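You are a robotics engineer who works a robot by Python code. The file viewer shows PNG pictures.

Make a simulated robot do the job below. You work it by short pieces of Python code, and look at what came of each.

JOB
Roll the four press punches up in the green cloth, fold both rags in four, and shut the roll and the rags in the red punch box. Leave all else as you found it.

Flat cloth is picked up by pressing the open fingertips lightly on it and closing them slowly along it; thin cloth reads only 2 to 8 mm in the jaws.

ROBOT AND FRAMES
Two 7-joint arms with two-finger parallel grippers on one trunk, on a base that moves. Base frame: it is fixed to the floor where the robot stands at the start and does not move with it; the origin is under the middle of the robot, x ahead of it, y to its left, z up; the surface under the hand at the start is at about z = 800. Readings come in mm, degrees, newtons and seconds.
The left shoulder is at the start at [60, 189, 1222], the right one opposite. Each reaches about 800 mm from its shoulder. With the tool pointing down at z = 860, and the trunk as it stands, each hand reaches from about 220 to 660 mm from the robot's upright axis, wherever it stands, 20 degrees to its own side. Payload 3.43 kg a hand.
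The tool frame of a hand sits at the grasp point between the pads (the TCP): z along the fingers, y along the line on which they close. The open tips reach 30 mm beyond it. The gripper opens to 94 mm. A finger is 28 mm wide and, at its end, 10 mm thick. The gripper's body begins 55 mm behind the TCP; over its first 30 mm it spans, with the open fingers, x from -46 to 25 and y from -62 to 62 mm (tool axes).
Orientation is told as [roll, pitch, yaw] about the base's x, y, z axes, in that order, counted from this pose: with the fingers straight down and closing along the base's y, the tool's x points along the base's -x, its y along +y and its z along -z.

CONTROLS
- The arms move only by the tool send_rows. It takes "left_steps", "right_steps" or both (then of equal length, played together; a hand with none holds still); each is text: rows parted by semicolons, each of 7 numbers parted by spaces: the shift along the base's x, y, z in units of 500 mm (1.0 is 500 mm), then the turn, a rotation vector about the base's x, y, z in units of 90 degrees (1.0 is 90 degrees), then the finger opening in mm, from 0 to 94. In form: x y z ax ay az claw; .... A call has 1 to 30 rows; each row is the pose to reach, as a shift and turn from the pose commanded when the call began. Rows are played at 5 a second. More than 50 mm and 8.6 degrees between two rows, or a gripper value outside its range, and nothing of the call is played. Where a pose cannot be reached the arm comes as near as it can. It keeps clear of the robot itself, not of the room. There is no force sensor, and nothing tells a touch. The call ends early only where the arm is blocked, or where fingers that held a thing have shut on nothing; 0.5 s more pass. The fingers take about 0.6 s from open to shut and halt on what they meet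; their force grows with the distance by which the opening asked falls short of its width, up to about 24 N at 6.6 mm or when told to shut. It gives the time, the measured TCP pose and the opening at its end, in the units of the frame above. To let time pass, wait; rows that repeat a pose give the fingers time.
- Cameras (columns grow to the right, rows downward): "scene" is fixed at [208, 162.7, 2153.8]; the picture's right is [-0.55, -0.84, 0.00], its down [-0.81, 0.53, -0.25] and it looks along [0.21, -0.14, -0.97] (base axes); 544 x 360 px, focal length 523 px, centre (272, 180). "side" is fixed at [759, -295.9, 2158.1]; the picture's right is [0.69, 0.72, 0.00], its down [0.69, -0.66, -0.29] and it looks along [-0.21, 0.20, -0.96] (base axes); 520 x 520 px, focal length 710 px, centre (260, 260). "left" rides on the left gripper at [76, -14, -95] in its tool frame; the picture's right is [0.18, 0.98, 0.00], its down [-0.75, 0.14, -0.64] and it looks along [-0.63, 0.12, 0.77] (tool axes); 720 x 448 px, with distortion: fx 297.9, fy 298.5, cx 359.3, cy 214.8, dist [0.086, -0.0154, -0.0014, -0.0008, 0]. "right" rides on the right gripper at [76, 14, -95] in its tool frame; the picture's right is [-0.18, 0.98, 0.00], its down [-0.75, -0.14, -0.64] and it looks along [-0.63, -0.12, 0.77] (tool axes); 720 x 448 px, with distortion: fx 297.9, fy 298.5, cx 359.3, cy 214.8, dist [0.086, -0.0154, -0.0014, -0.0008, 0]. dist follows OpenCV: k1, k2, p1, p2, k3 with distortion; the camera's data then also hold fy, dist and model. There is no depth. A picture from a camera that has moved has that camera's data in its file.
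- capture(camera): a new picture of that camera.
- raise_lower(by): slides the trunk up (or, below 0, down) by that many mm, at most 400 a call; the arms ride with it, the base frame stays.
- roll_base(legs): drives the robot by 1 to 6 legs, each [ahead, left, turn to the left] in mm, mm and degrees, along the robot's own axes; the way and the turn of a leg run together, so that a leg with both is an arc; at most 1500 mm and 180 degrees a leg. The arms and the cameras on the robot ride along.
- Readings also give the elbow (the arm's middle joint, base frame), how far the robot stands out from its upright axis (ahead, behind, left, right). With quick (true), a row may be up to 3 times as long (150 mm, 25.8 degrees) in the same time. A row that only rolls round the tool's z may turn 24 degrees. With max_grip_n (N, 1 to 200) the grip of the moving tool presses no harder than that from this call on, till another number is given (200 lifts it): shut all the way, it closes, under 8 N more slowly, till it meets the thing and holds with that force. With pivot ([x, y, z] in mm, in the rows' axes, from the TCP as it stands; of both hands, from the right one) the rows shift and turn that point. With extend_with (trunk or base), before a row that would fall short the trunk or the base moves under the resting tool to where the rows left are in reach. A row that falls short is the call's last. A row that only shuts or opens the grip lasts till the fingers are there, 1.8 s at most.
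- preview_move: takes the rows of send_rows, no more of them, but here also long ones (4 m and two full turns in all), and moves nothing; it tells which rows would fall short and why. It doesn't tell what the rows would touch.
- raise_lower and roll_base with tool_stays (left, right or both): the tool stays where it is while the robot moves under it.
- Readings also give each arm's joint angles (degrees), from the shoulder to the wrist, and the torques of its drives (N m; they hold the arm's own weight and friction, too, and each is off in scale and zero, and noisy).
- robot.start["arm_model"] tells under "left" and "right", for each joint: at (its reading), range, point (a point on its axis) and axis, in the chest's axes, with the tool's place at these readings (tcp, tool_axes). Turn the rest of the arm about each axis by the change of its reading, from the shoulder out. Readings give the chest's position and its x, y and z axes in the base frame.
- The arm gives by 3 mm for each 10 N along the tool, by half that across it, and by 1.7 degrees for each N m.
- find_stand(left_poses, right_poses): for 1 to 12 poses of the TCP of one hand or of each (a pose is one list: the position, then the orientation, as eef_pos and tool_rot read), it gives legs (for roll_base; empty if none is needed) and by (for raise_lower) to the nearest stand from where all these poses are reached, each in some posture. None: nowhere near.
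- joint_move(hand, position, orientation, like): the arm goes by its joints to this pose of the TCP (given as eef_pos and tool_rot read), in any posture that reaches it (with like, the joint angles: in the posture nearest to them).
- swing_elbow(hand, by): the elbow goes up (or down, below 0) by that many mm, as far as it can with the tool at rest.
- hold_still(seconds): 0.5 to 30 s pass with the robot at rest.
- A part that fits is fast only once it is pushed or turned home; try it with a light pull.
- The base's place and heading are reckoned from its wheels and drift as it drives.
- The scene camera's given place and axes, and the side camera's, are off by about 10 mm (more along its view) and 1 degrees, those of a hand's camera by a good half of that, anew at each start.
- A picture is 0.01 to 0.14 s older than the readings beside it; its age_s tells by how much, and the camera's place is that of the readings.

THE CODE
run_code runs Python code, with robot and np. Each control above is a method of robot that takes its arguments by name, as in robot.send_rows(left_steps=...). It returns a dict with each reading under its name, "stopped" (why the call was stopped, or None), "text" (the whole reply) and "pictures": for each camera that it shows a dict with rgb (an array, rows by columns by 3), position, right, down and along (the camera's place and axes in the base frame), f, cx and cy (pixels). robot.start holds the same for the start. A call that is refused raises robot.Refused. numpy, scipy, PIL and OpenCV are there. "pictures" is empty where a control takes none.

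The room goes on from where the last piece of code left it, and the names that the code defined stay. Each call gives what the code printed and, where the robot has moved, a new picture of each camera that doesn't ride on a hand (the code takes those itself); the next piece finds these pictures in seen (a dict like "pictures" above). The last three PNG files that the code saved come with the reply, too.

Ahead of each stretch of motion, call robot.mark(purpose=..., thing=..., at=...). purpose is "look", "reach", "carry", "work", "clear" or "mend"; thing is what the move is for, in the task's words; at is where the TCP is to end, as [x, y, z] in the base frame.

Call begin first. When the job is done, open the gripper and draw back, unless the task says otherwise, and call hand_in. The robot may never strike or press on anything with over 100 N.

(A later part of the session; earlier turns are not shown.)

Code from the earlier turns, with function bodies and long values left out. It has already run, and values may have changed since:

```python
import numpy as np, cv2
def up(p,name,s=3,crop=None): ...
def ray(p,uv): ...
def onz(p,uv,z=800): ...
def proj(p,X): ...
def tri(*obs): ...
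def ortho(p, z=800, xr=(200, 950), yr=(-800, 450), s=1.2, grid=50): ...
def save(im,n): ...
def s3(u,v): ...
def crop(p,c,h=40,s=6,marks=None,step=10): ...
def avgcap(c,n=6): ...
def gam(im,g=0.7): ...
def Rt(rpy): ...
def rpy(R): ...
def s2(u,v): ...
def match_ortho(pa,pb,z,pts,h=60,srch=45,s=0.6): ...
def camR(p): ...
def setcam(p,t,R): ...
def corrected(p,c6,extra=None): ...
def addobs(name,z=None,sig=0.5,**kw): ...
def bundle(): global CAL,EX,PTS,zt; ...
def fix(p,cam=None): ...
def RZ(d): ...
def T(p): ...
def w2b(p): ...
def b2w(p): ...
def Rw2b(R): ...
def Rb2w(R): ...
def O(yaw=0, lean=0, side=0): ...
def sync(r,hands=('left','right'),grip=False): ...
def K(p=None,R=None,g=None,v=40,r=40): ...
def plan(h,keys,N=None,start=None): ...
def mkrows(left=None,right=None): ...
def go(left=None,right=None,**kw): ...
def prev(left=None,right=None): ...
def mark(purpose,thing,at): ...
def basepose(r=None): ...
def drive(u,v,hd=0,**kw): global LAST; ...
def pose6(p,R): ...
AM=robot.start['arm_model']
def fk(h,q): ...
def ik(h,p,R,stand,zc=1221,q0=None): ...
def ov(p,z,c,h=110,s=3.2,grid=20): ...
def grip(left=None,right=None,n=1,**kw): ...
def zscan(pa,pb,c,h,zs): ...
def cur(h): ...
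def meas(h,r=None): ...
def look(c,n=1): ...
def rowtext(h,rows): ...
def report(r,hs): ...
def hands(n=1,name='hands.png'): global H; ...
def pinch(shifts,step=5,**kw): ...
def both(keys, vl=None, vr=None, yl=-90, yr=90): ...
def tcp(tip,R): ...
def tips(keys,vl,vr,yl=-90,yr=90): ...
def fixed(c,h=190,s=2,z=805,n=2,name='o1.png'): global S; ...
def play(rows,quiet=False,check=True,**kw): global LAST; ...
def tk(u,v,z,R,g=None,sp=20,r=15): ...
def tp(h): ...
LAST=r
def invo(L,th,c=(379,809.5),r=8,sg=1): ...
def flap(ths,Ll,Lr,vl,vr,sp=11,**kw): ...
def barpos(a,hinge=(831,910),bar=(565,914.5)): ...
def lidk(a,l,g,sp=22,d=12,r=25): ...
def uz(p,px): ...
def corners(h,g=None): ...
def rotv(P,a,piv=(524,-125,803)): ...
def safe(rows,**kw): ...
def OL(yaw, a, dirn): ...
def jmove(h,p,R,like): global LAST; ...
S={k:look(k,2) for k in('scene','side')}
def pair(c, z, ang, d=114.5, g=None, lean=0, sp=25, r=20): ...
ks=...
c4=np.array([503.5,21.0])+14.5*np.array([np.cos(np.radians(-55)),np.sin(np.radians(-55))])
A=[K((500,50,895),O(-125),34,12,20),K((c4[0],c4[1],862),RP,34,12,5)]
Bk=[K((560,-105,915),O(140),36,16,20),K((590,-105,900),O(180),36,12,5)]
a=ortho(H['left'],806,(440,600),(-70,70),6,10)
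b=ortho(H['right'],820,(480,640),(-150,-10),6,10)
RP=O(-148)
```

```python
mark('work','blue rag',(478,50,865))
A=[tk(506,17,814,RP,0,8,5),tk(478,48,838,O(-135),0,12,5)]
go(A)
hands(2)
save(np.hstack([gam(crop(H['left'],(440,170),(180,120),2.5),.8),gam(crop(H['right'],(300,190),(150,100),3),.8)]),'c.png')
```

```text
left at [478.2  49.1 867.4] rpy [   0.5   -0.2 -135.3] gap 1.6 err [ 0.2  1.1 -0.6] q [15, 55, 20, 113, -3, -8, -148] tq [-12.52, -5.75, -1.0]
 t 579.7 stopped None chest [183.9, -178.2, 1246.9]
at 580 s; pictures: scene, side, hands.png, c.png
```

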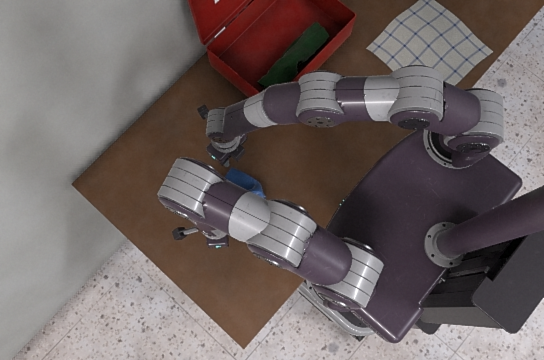

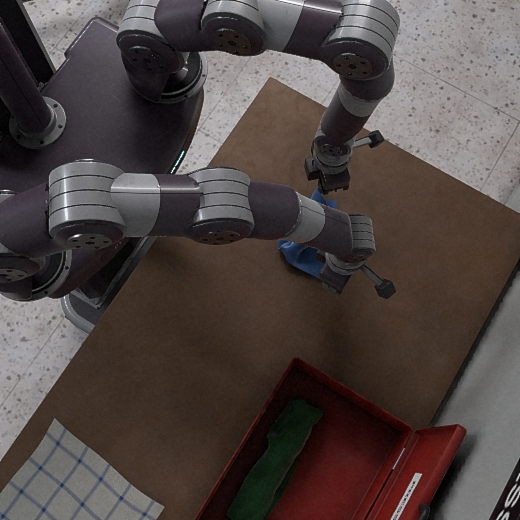

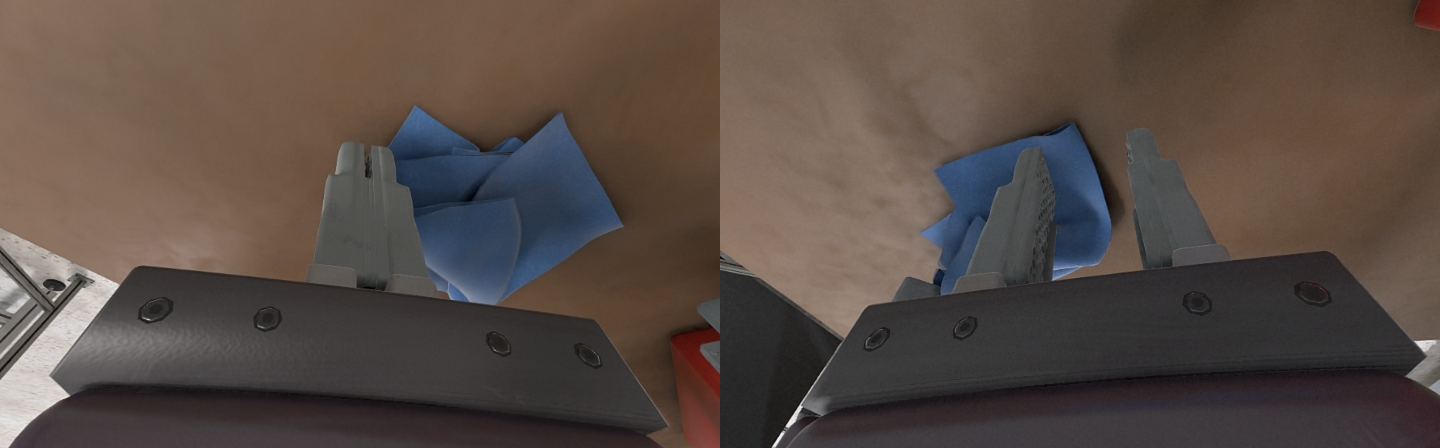

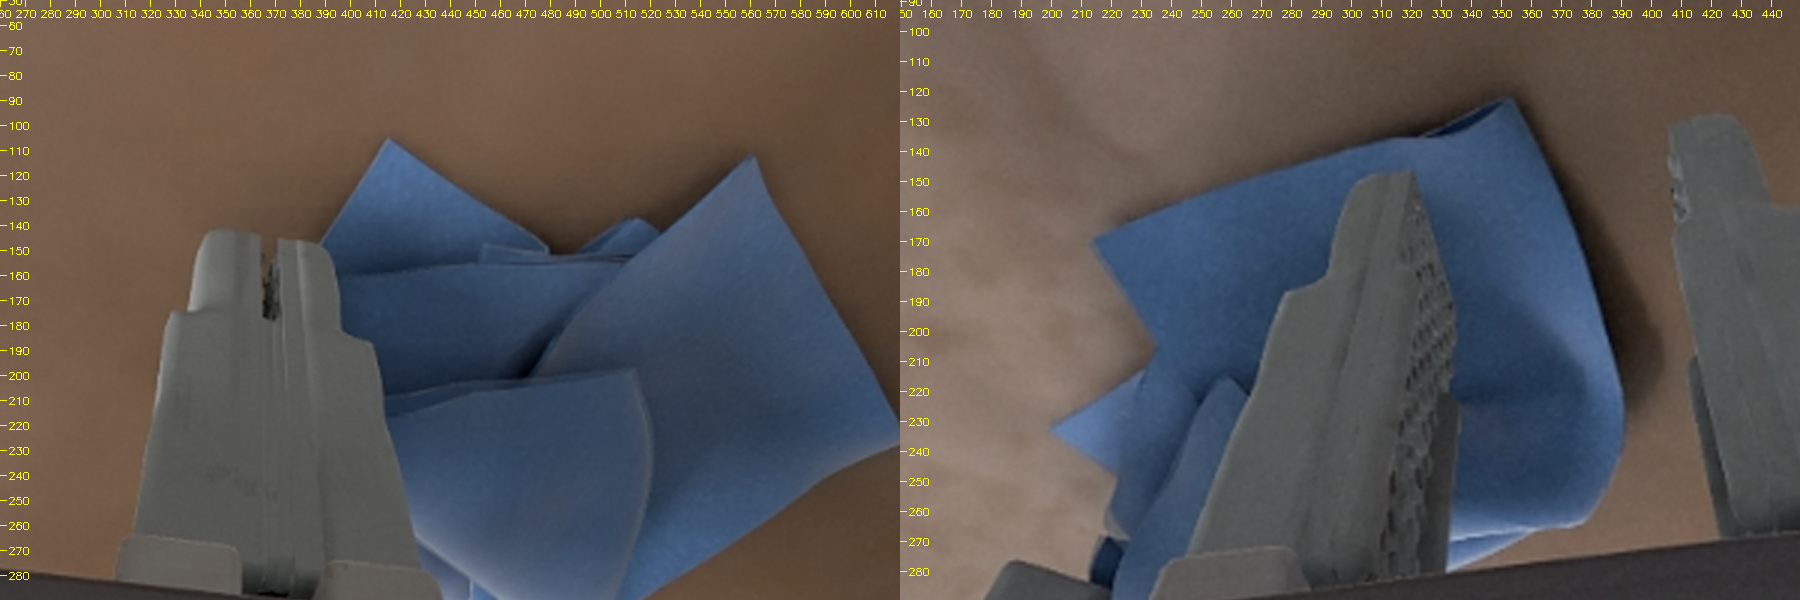

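```python
print('P1',tri((H['left'],(560,112)),(H['right'],(214,170))))
print('P3',tri((H['left'],(415,105)),(H['right'],(200,233))))
print('spine far',tri((H['left'],(623,226)),(H['right'],(352,122))))
print('wing',tri((H['left'],(513,198)),(H['right'],(258,215))))
print('edge pt',onz(H['left'],(400,159),806),onz(H['left'],(400,159),825),onz(H['left'],(500,154),815))
S={k:look(k,4) for k in('scene','side')}
save(np.hstack([gam(crop(S['side'],(318,215),(45,45),10),.7),gam(crop(H['right'],(225,260),(75,75),6),.75)]),'c.png')
```

```text
P1 (array([569.3,   7.3, 809.4]), [1.6, 1.6])
P3 (array([513.1,  51. , 807.2]), [1.1, 1.1])
spine far (array([585.3, -96.9, 808.1]), [2.4, 2.4])
wing (array([535.1, -15.8, 826.1]), [2.8, 2.8])
edge pt [490.7  27.5 806. ] [494.6  38.2 825. ] [536.9   4.5 815. ]
at 581 s; pictures: c.png
```

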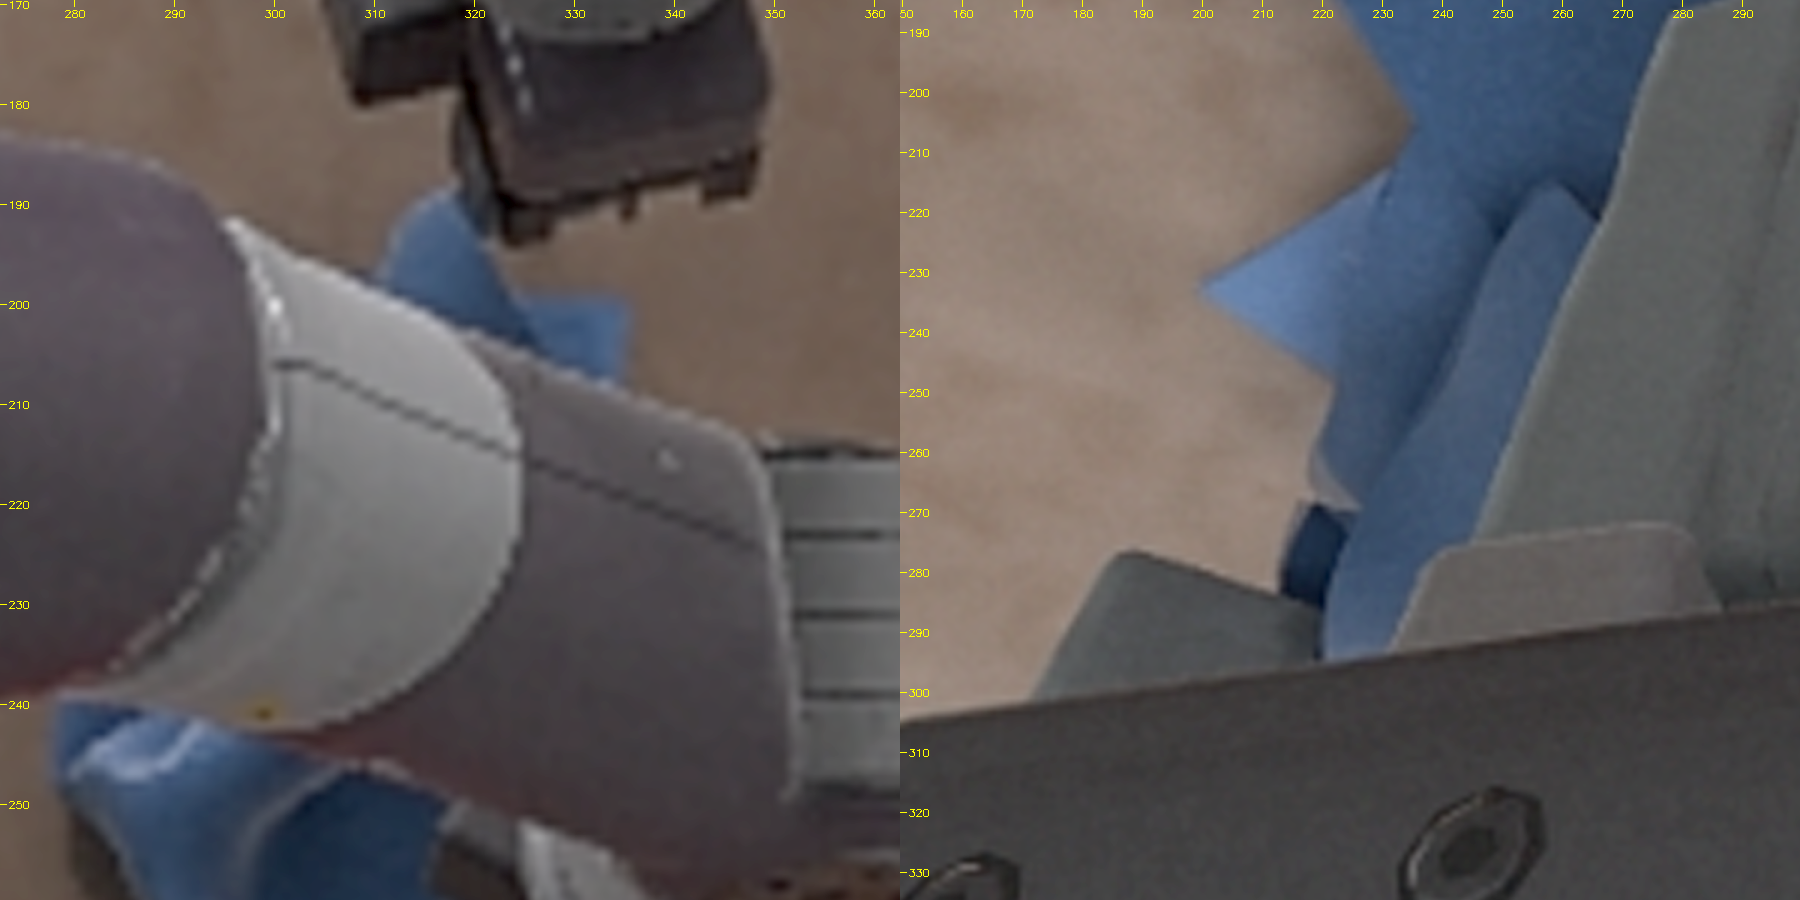

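```python
mark('mend','blue rag',(520,20,1130))
A=[tk(495,35,900,O(-135),0,18,20),tk(520,20,1000,O(-135),0,24,30),tk(530,15,1100,O(-135),0,24,5)]
Bk=[K((570,-170,930),O(140),36,14,20),K((530,-190,1000),O(90),36,14,5)]
r=prev(A,Bk);go(A,Bk)
hands(1)
S={k:look(k,2) for k in('scene','side')}
save(np.hstack([gam(crop(S['side'],(345,200),(85,85),5),.7),gam(crop(S['scene'],(215,200),(61,61),7),.7)[:850]]),'o1.png')
```

```text
14 rows: every row is in reach
left at [ 529.8   15.7 1129.3] rpy [   0.1    0.2 -135.3] gap 1.3 err [-0.2  0.7 -0.7] q [7, 23, -4, 125, 0, 35, -142] tq [-10.31, -6.98, -4.41]
right at [ 530.7 -190.  1000.7] rpy [ 0.   0.2 90. ] gap 37.4 err [ 0.7 -0.   0.7] q [-32, 23, 48, 78, 0, 32, -58] tq [-11.2, -9.1, -3.53]
 t 584.9 stopped None chest [184.0, -179.0, 1246.8]
at 586 s; pictures: scene, side, hands.png, o1.png
```

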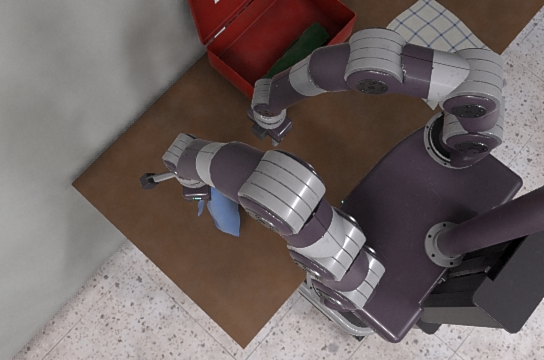

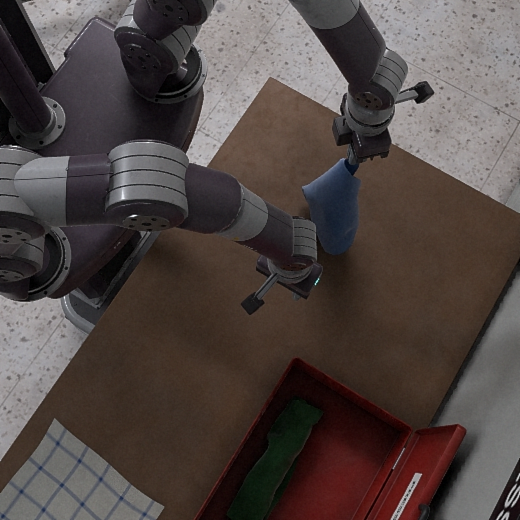

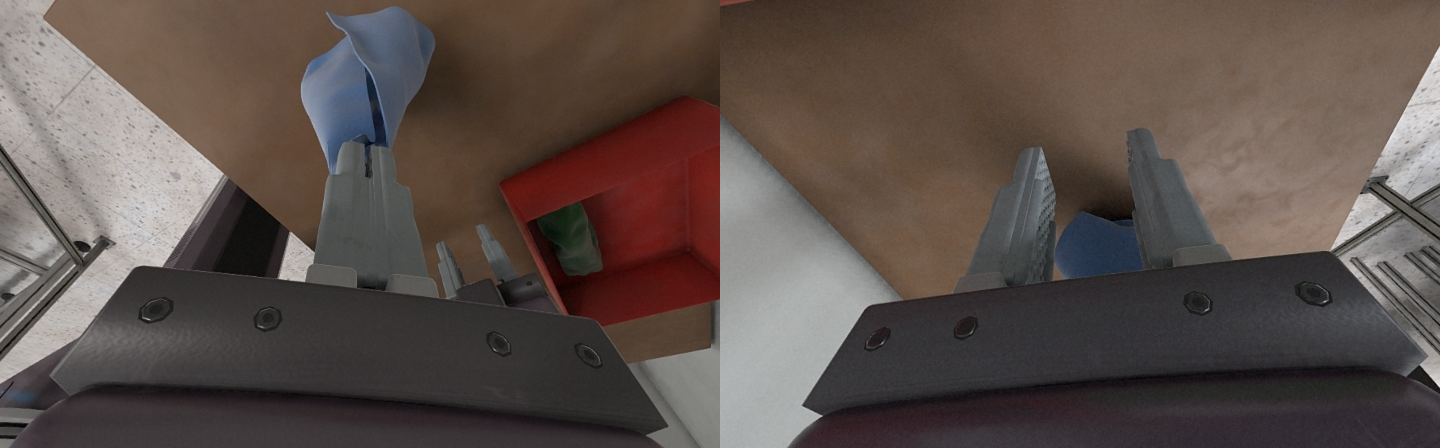

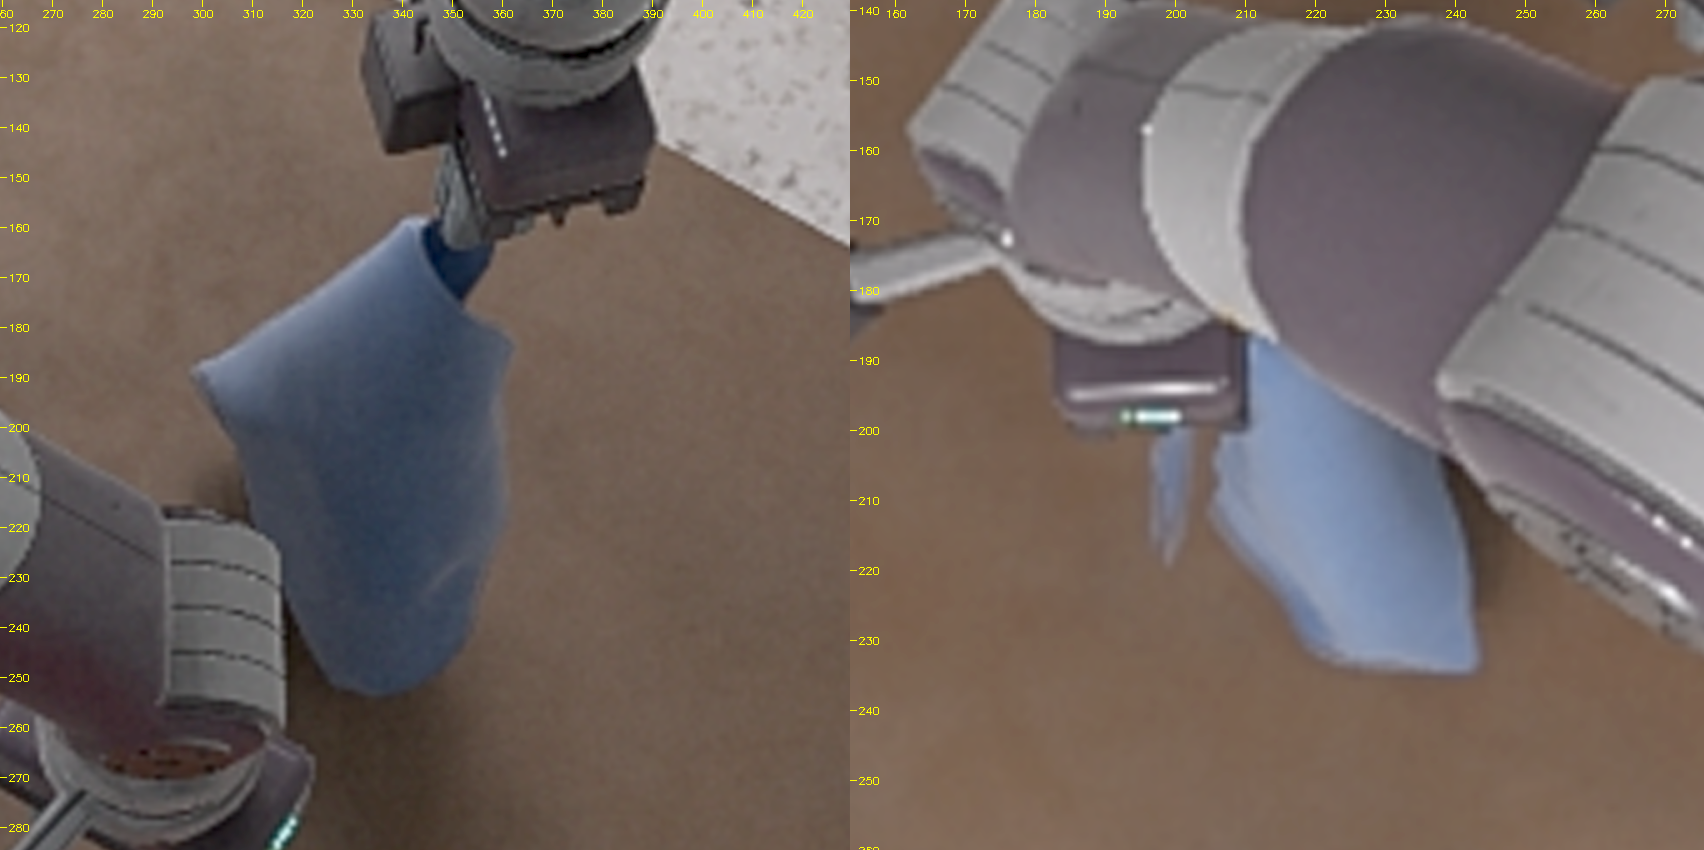

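```python
report(LAST,['left','right'])
hands(3)
S={k:look(k,3) for k in('scene','side')}
save(np.hstack([gam(crop(H['left'],(368,95),(95,95),4.5),.75),gam(crop(S['side'],(335,205),(57,57),7.5),.7)]),'c.png')
print('corner A',tri((H['left'],(327,13)),(S['scene'],(199,219))))
```

```text
left at [ 529.8   15.7 1129.3] rpy [   0.1    0.2 -135.3] gap 1.3 err [-0.2  0.7 -0.7] q [7, 23, -4, 125, 0, 35, -142] tq [-10.31, -6.98, -4.41]
right at [ 530.7 -190.  1000.7] rpy [ 0.   0.2 90. ] gap 37.4 err [ 0.7 -0.   0.7] q [-32, 23, 48, 78, 0, 32, -58] tq [-11.2, -9.1, -3.53]
 t 584.9 stopped None chest [184.0, -179.0, 1246.8]
corner A (array([525.1,  64.8, 888.4]), [1.7, 1.7])
at 591 s; pictures: hands.png, c.png
```

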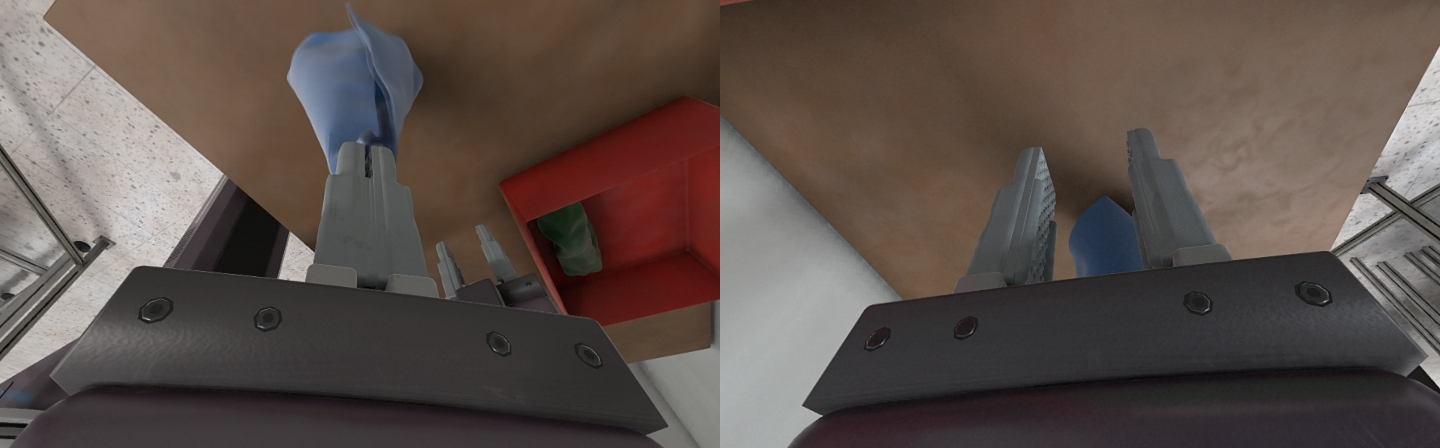

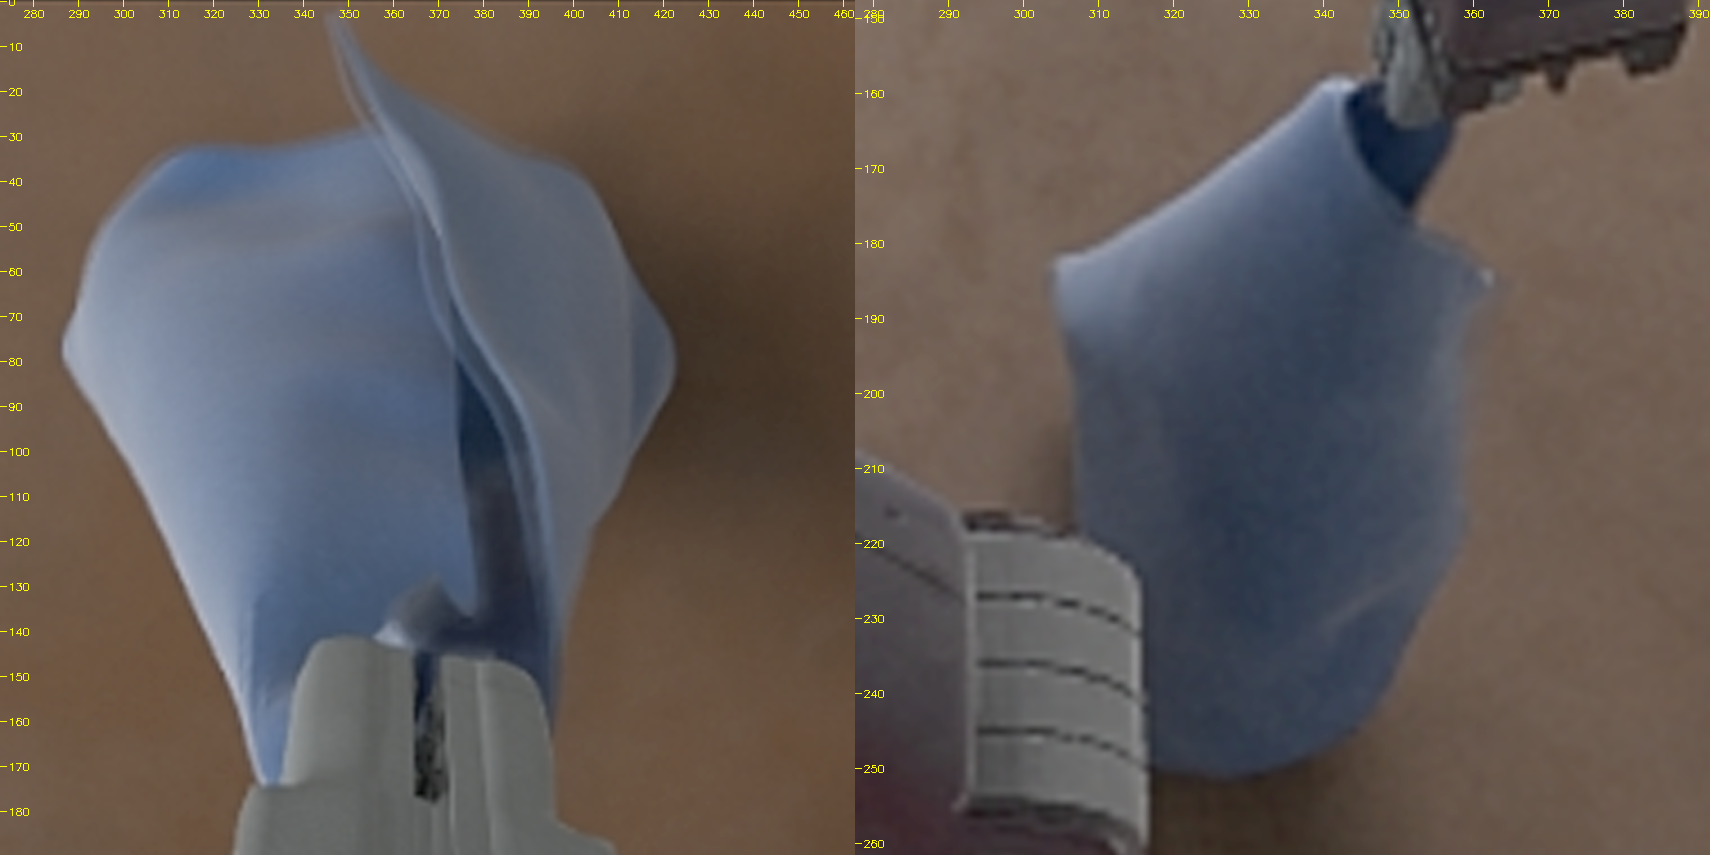

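```python
import time
hands(2)
fixed((520,-100),h=330,s=1.3,z=803)
save(np.hstack([cv2.resize(gam(S['side']['rgb']),None,fx=1.5,fy=1.5,interpolation=cv2.INTER_CUBIC),cv2.resize(gam(S['scene']['rgb']),(1178,780),interpolation=cv2.INTER_CUBIC)[:,:1100]]),'raw.png')
```

```text
at 596 s; pictures: hands.png, o1.png, raw.png
```

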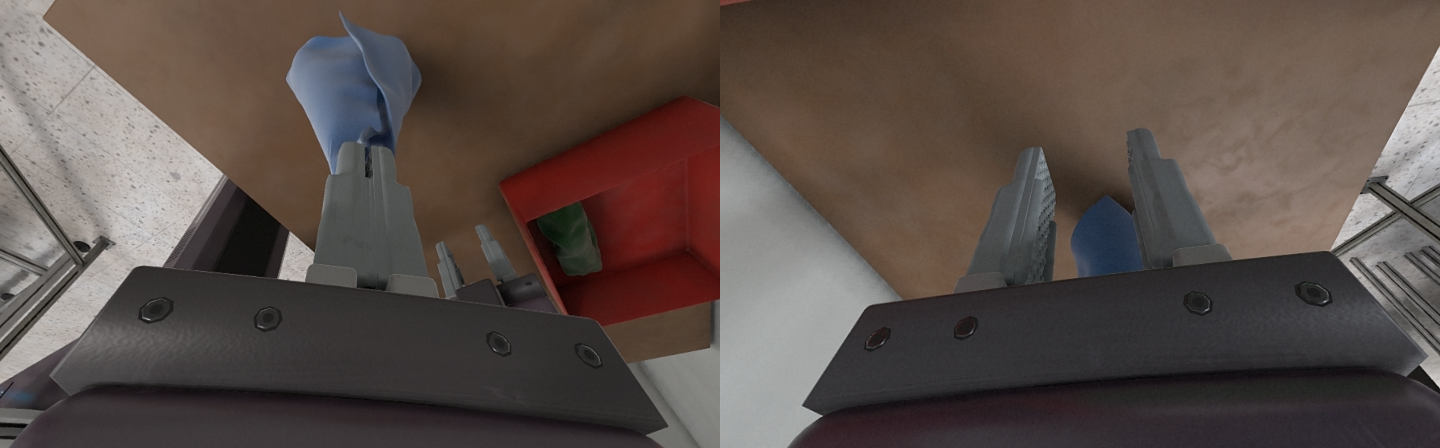

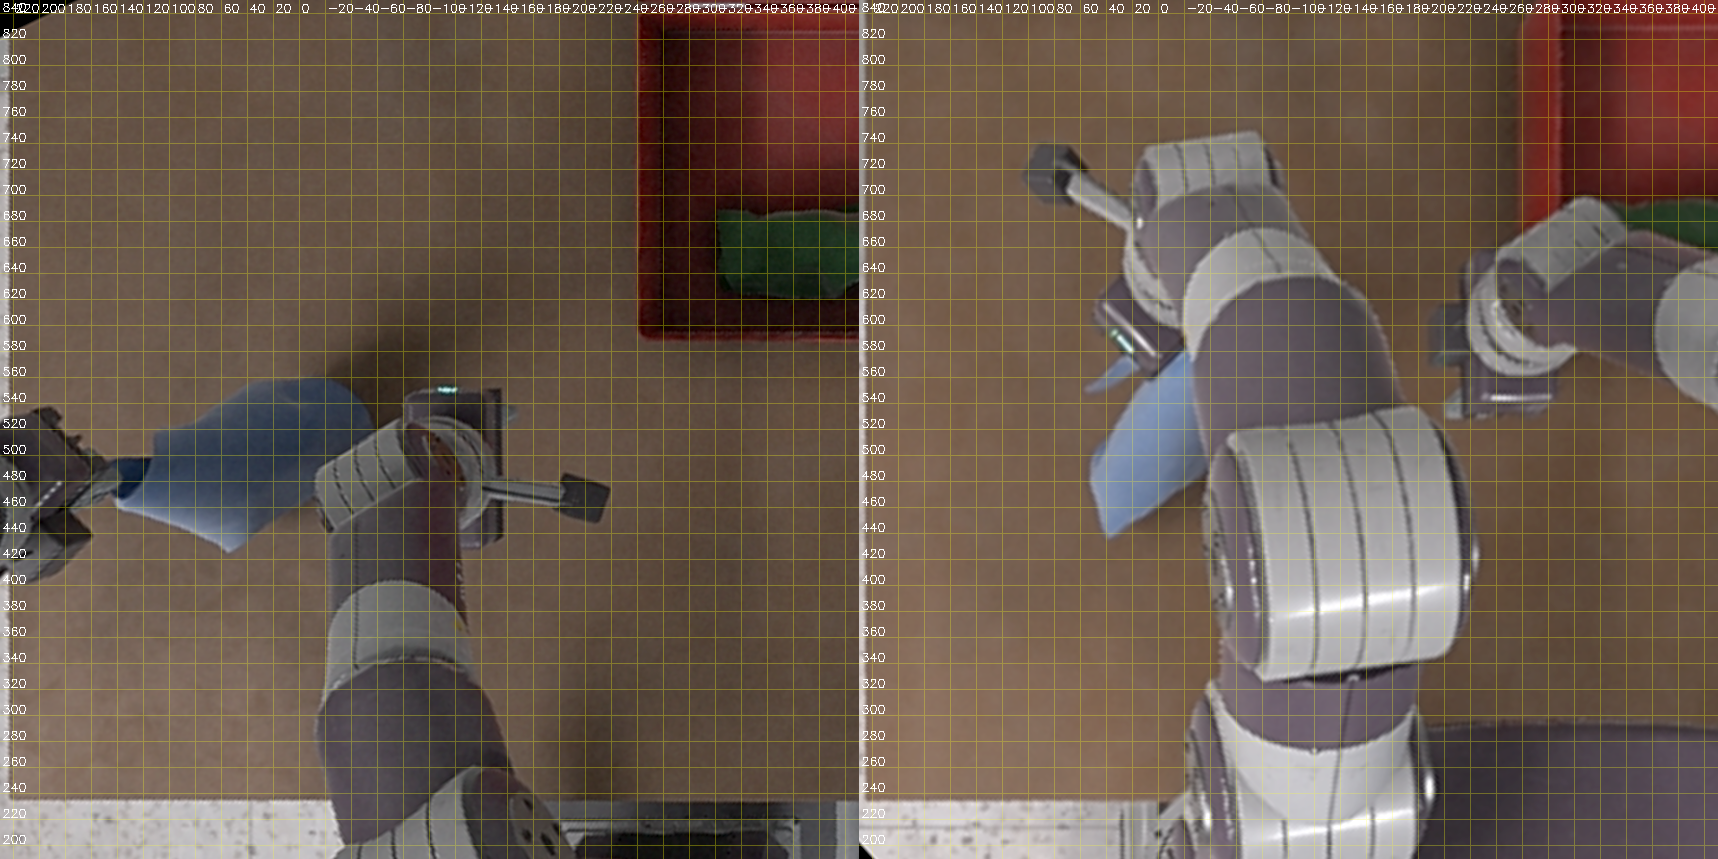

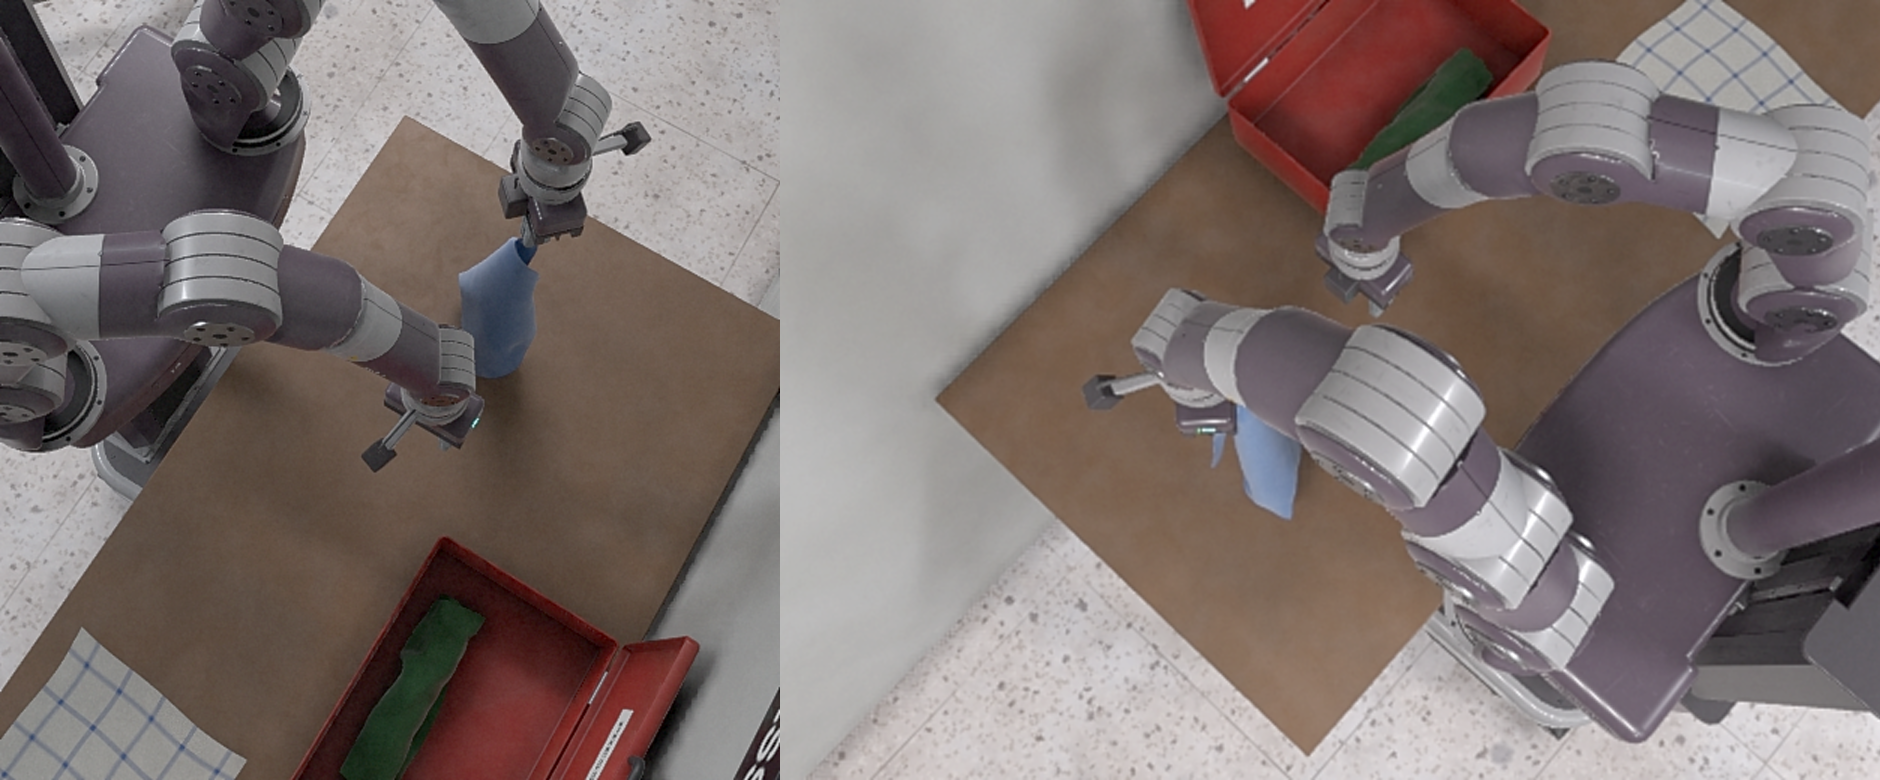

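```python
hands(1)
S={k:look(k,1) for k in('scene','side')}
a=crop(gam(H['left']['rgb'],.8),(355,100),(100,100),4,step=20)
b=crop(gam(S['side']['rgb'],.7),(335,200),(66,66),6,step=20)
save(np.hstack([a[:792],b]),'c1.png')
c=crop(gam(S['scene']['rgb'],.8),(220,205),(50,50),8,step=20)
d=crop(gam(H['right']['rgb'],.7),(385,220),(100,100),4,step=20)
save(np.hstack([c,d]),'c2.png')
print(H['left']['position'],H['right']['position'],S['side']['position'],S['scene']['position'])
report(LAST,['left','right'])
```

```text
[ 573.6   79.7 1220.9] [ 520.5 -263.9 1096.8] [ 646.5 -472.6 2144.2] [ 249.3  110.3 2168.8]
left at [ 529.8   15.7 1129.3] rpy [   0.1    0.2 -135.3] gap 1.3 err [-0.2  0.7 -0.7] q [7, 23, -4, 125, 0, 35, -142] tq [-10.31, -6.98, -4.41]
right at [ 530.7 -190.  1000.7] rpy [ 0.   0.2 90. ] gap 37.4 err [ 0.7 -0.   0.7] q [-32, 23, 48, 78, 0, 32, -58] tq [-11.2, -9.1, -3.53]
 t 584.9 stopped None chest [184.0, -179.0, 1246.8]
at 600 s; pictures: hands.png, c1.png, c2.png
```

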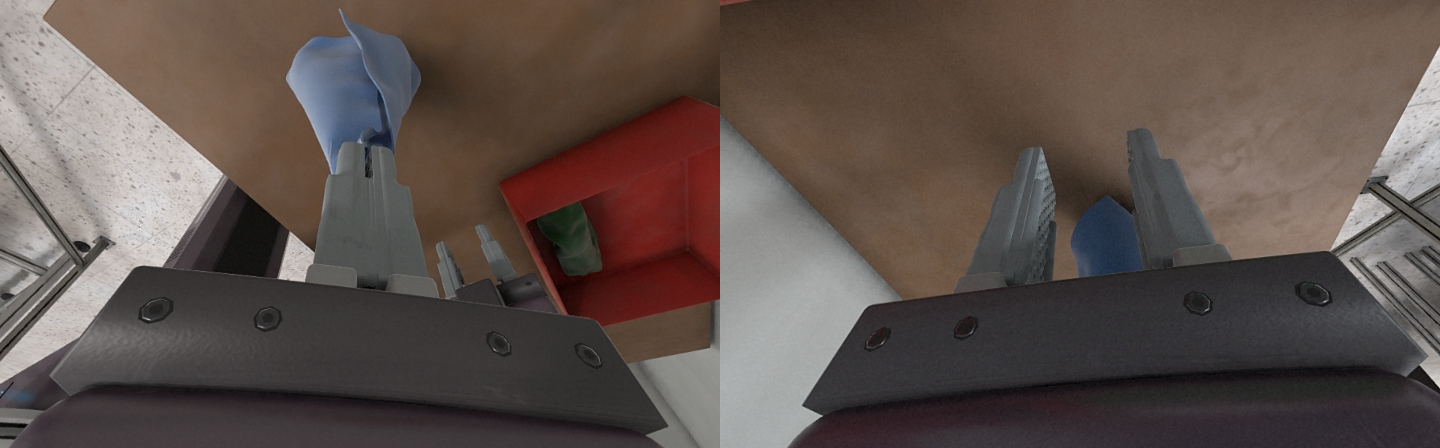

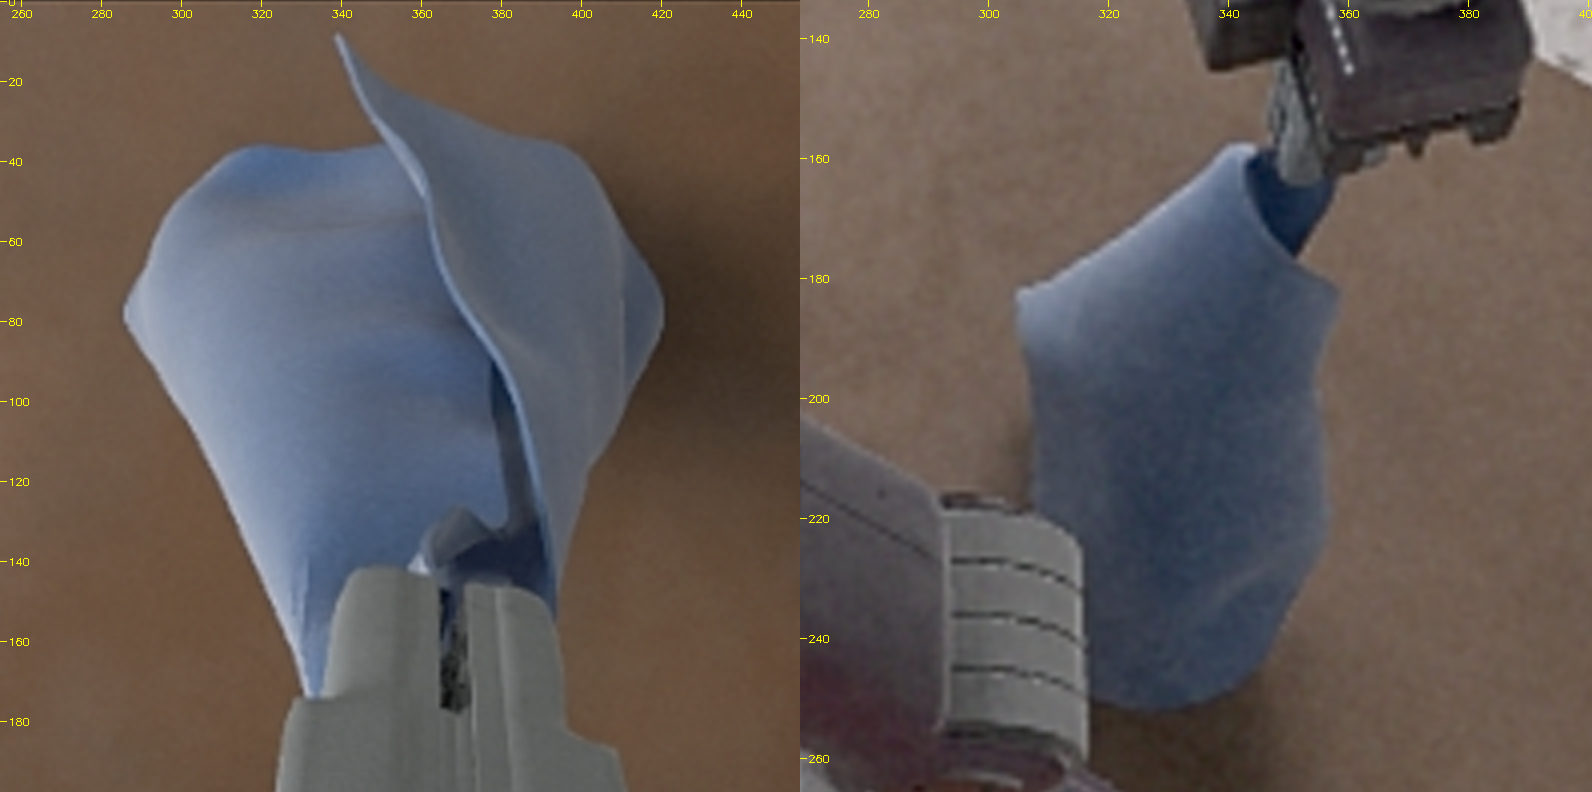

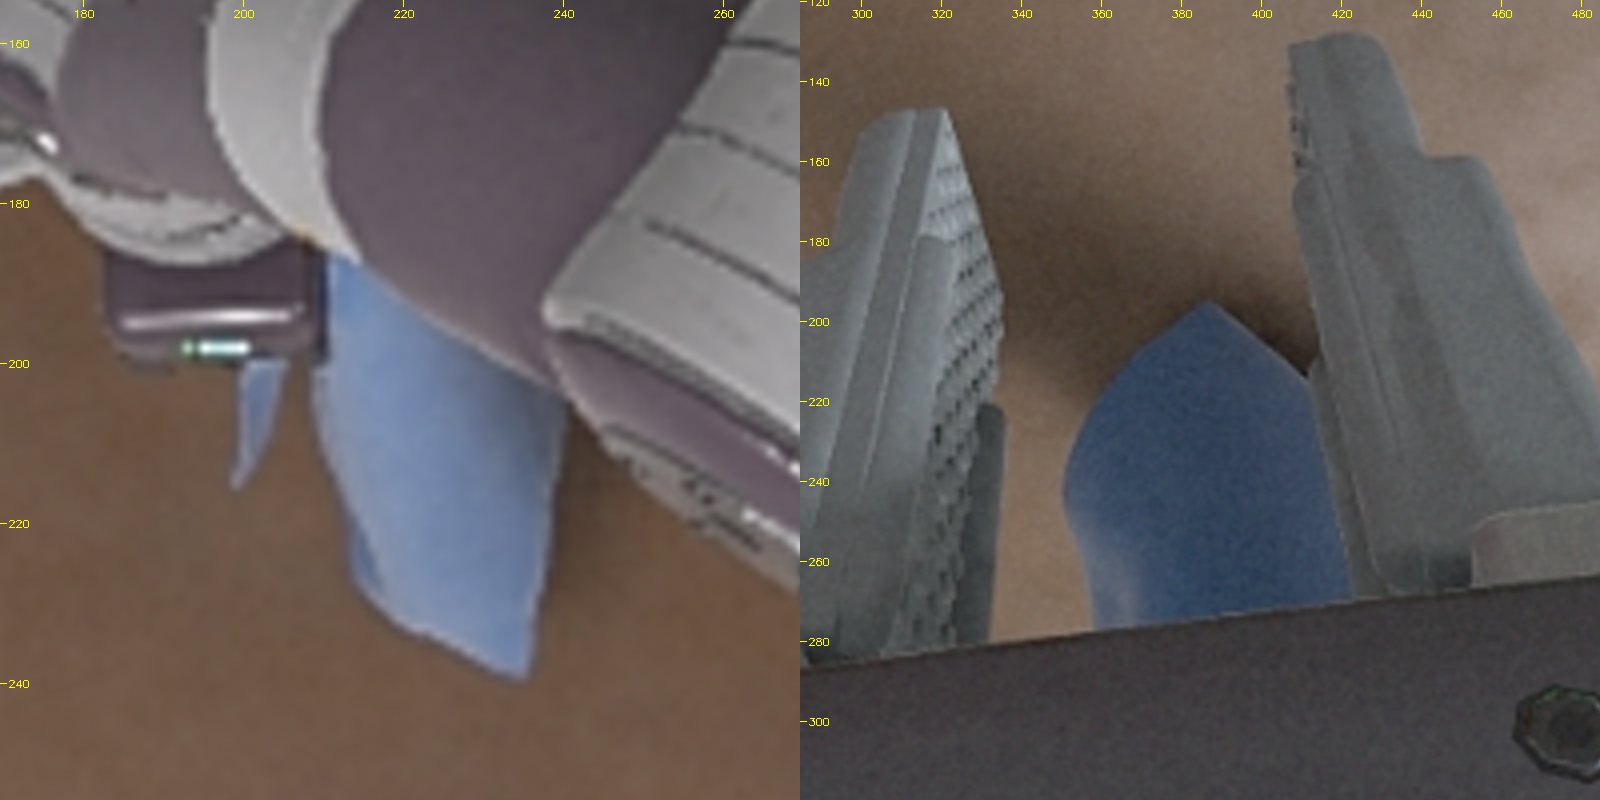

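```python
L=H['left'];R_=H['right'];sd=S['side'];sc=S['scene']
Lp={'l286':(286,78),'l420':(420,76),'l339':(339,9),'l318':(318,37),'l395':(395,37),'l410':(410,75),'l360':(358,141)}
Sd={'s305':(305,183),'s358':(358,182),'s330':(330,252),'s342':(342,158),'s356':(356,222)}
Sc={'c235':(235,239),'c199':(199,215),'c214':(214,227)}
Rp={'r387':(387,195),'r351':(351,243)}
import itertools
allp=[(k,L,v,'L') for k,v in Lp.items()]+[(k,sd,v,'sd') for k,v in Sd.items()]+[(k,sc,v,'sc') for k,v in Sc.items()]+[(k,R_,v,'R') for k,v in Rp.items()]
for a,b in itertools.combinations(allp,2):
    if a[3]==b[3]: continue
    X,e=tri((a[1],a[2]),(b[1],b[2]))
    if e[0]<8 and 780<X[2]<1120: print(a[0],b[0],X.round(),e, round(np.linalg.norm(X-tp('left'))))
```

```text
l286 s305 [433.  40. 831.] [2.8, 2.8] 287
l286 s342 [488.  56. 985.] [1.8, 1.8] 129
l286 c235 [434.  39. 826.] [0.6, 0.6] 292
l286 c199 [ 503.   62. 1022.] [2.8, 2.8] 95
l286 c214 [474.  54. 942.] [3.9, 3.9] 172
l420 s356 [568. -16. 937.] [3.5, 3.5] 171
l420 r351 [572. -39. 868.] [1.0, 1.0] 242
l339 s358 [533.  61. 917.] [6.1, 6.1] 189
l339 c199 [535.  59. 876.] [0.2, 0.2] 228
l318 s358 [522.  56. 933.] [6.5, 6.5] 172
l318 c199 [519.  60. 949.] [1.6, 1.6] 158
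l318 c214 [495.  51. 830.] [2.2, 2.2] 275
l395 s356 [563.   8. 871.] [3.4, 3.4] 231
l395 r351 [574.  -1. 831.] [7.9, 7.9] 273
l410 s356 [564. -13. 927.] [0.3, 0.3] 178
l410 r351 [568. -34. 864.] [5.8, 5.8] 244
s305 c235 [432.  40. 836.] [0.9, 0.9] 283
s358 c199 [526.  61. 917.] [0.8, 0.8] 189
s330 r387 [535. -42. 791.] [7.1, 7.1] 314
s330 r351 [557. -87. 920.] [5.2, 5.2] 209
s342 c214 [477.  63. 961.] [7.7, 7.7] 157
at 600 s; pictures: none, as the robot has not moved
```

```python
print(AM['left']['range'],AM['right']['range'])
for phi,c in [(75,(560,70)),(75,(590,90)),(85,(540,80)),(65,(620,80))]:
    rot=phi+180-114
    Bp=np.r_[np.array(c)+RZ(rot)[:2,:2]@[5,44],950]
    e=np.array([np.cos(np.radians(phi)),np.sin(np.radians(phi)),0])
    for a in (55,65):
        R=OL(phi,a,phi)
        print(phi,c,a,'yawL',-135+rot,Bp.round(),ik('right',tcp(Bp-100*e+[0,0,30],R),R,(137,-216,0),1247),ik('right',tcp(Bp+20*e,R),R,(137,-216,0),1247))
```

```text
[[-129.0, 129.0], [-18.0, 155.0], [-26.0, 95.0], [2.0, 147.0], [-164.0, 164.0], [-115.0, 55.0], [-172.0, 172.0]] [[-129.0, 129.0], [-18.0, 155.0], [-26.0, 95.0], [2.0, 147.0], [-164.0, 164.0], [-115.0, 55.0], [-172.0, 172.0]]
75 (560, 70) 55 yawL 6 [528.  39. 950.] (0.0, array([-32.,  30.,  50.,  95., -46., -51.,   5.])) (0.0, array([-44.,  63.,   7.,  96., -38., -44.,  10.]))
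75 (560, 70) 65 yawL 6 [528.  39. 950.] (4.7, array([ -30.,   11.,   92.,   59.,  127.,   52., -164.])) (0.0, array([-42.,  39.,  75.,  39., -45., -44.,  21.]))
75 (590, 90) 55 yawL 6 [558.  59. 950.] (0.0, array([-32.,  13.,  86.,  53., -63., -38.,  29.])) (0.0, array([-43.,  52.,  37.,  64., -50., -35.,  24.]))
75 (590, 90) 65 yawL 6 [558.  59. 950.] (0.0, array([-30.,  19.,  89.,  50., -56., -51.,  20.])) (0.0, array([ -42.,   52.,   49.,   54.,  136.,   45., -161.]))
85 (540, 80) 55 yawL 16 [514.  44. 950.] (0.0, array([-28.,  31.,  50.,  87., -65., -49.,  13.])) (0.0, array([-42.,  41.,  57.,  54., -64., -38.,  30.]))
85 (540, 80) 65 yawL 16 [514.  44. 950.] (0.0, array([-25.,  38.,  50.,  86., -63., -62.,   6.])) (0.0, array([-40.,  50.,  49.,  62., -54., -52.,  17.]))
65 (620, 80) 55 yawL -4 [584.  55. 950.] (0.0, array([ -37.,   23.,   64.,   77.,  144.,   42., -169.])) (0.0, array([-44.,  44.,  63.,  37., -46., -24.,  31.]))
65 (620, 80) 65 yawL -4 [584.  55. 950.] (0.0, array([-35.,  36.,  52.,  87., -32., -61.,   3.])) (0.0, array([ -43.,   52.,   49.,   54.,  150.,   43., -167.]))
at 600 s; pictures: none, as the robot has not moved
```

```python
def rpose(P,a,back=0,up=0,g=60,sp=25):
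    phi=np.degrees(np.arctan2(P[1]+405,P[0]-196));e=np.array([np.cos(np.radians(phi)),np.sin(np.radians(phi)),0])
    R=OL(phi,a,phi);T_=np.array(P,float)-back*e+[0,0,up];return tk(*T_,R,g,sp,20),phi
Lk=[tk(560,40,1150,O(-105),0,14,20),tk(610,75,1165,O(-15),0,14,20)]
Bp=np.r_[np.array([610,75])+RZ(120)[:2,:2]@[5,44],955]
k,phi=rpose(Bp,52,120,20);print(Bp,phi)
k2,_=rpose(Bp,55,-20,0)
prev(Lk,[k]);prev(Lk,[k,k2])
print(ik('right',k['p'],k['R'],(137,-216,0),1247,q0=[-50,10,50,80,0,0,0]))
```

```text
[569.4  57.3 955. ] 51.07437684418127
18 rows: left hand would fall short: row 16, 17, 18 (row 16: joint 6 at its end (1 is at the shoulder); short by 5.0 mm and 6.0 degrees; the last pose is in reach with the trunk moved by 50.0 mm; with extend_with the robot looks for a place from which the rows are in reach)
right hand would fall short: row 16, 17, 18 (row 16: joint 3, 5, 7 at its end (1 is at the shoulder); short by 7.0 mm and 3.0 degrees; another posture of the arm reaches the last pose; with extend_with the robot looks for a place from which the rows are in reach)
18 rows: left hand would fall short: row 16, 17, 18 (row 16: joint 6 at its end (1 is at the shoulder); short by 5.0 mm and 6.0 degrees; the last pose is in reach with the trunk moved by 50.0 mm; with extend_with the robot looks for a place from which the rows are in reach)
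right hand would fall short: row 10, 11, 12, 13, 14, 15, 16, 17, 18 (row 10: joint 3, 5, 7 at its end (1 is at the shoulder); short by 6.0 mm and 3.0 degrees; another posture of the arm reaches the last pose; with extend_with the robot looks for a place from which the rows are in reach)
(0.0, array([-51.,  31.,  45., 102.,   0., -50.,   0.]))
at 604 s; pictures: scene, side
```

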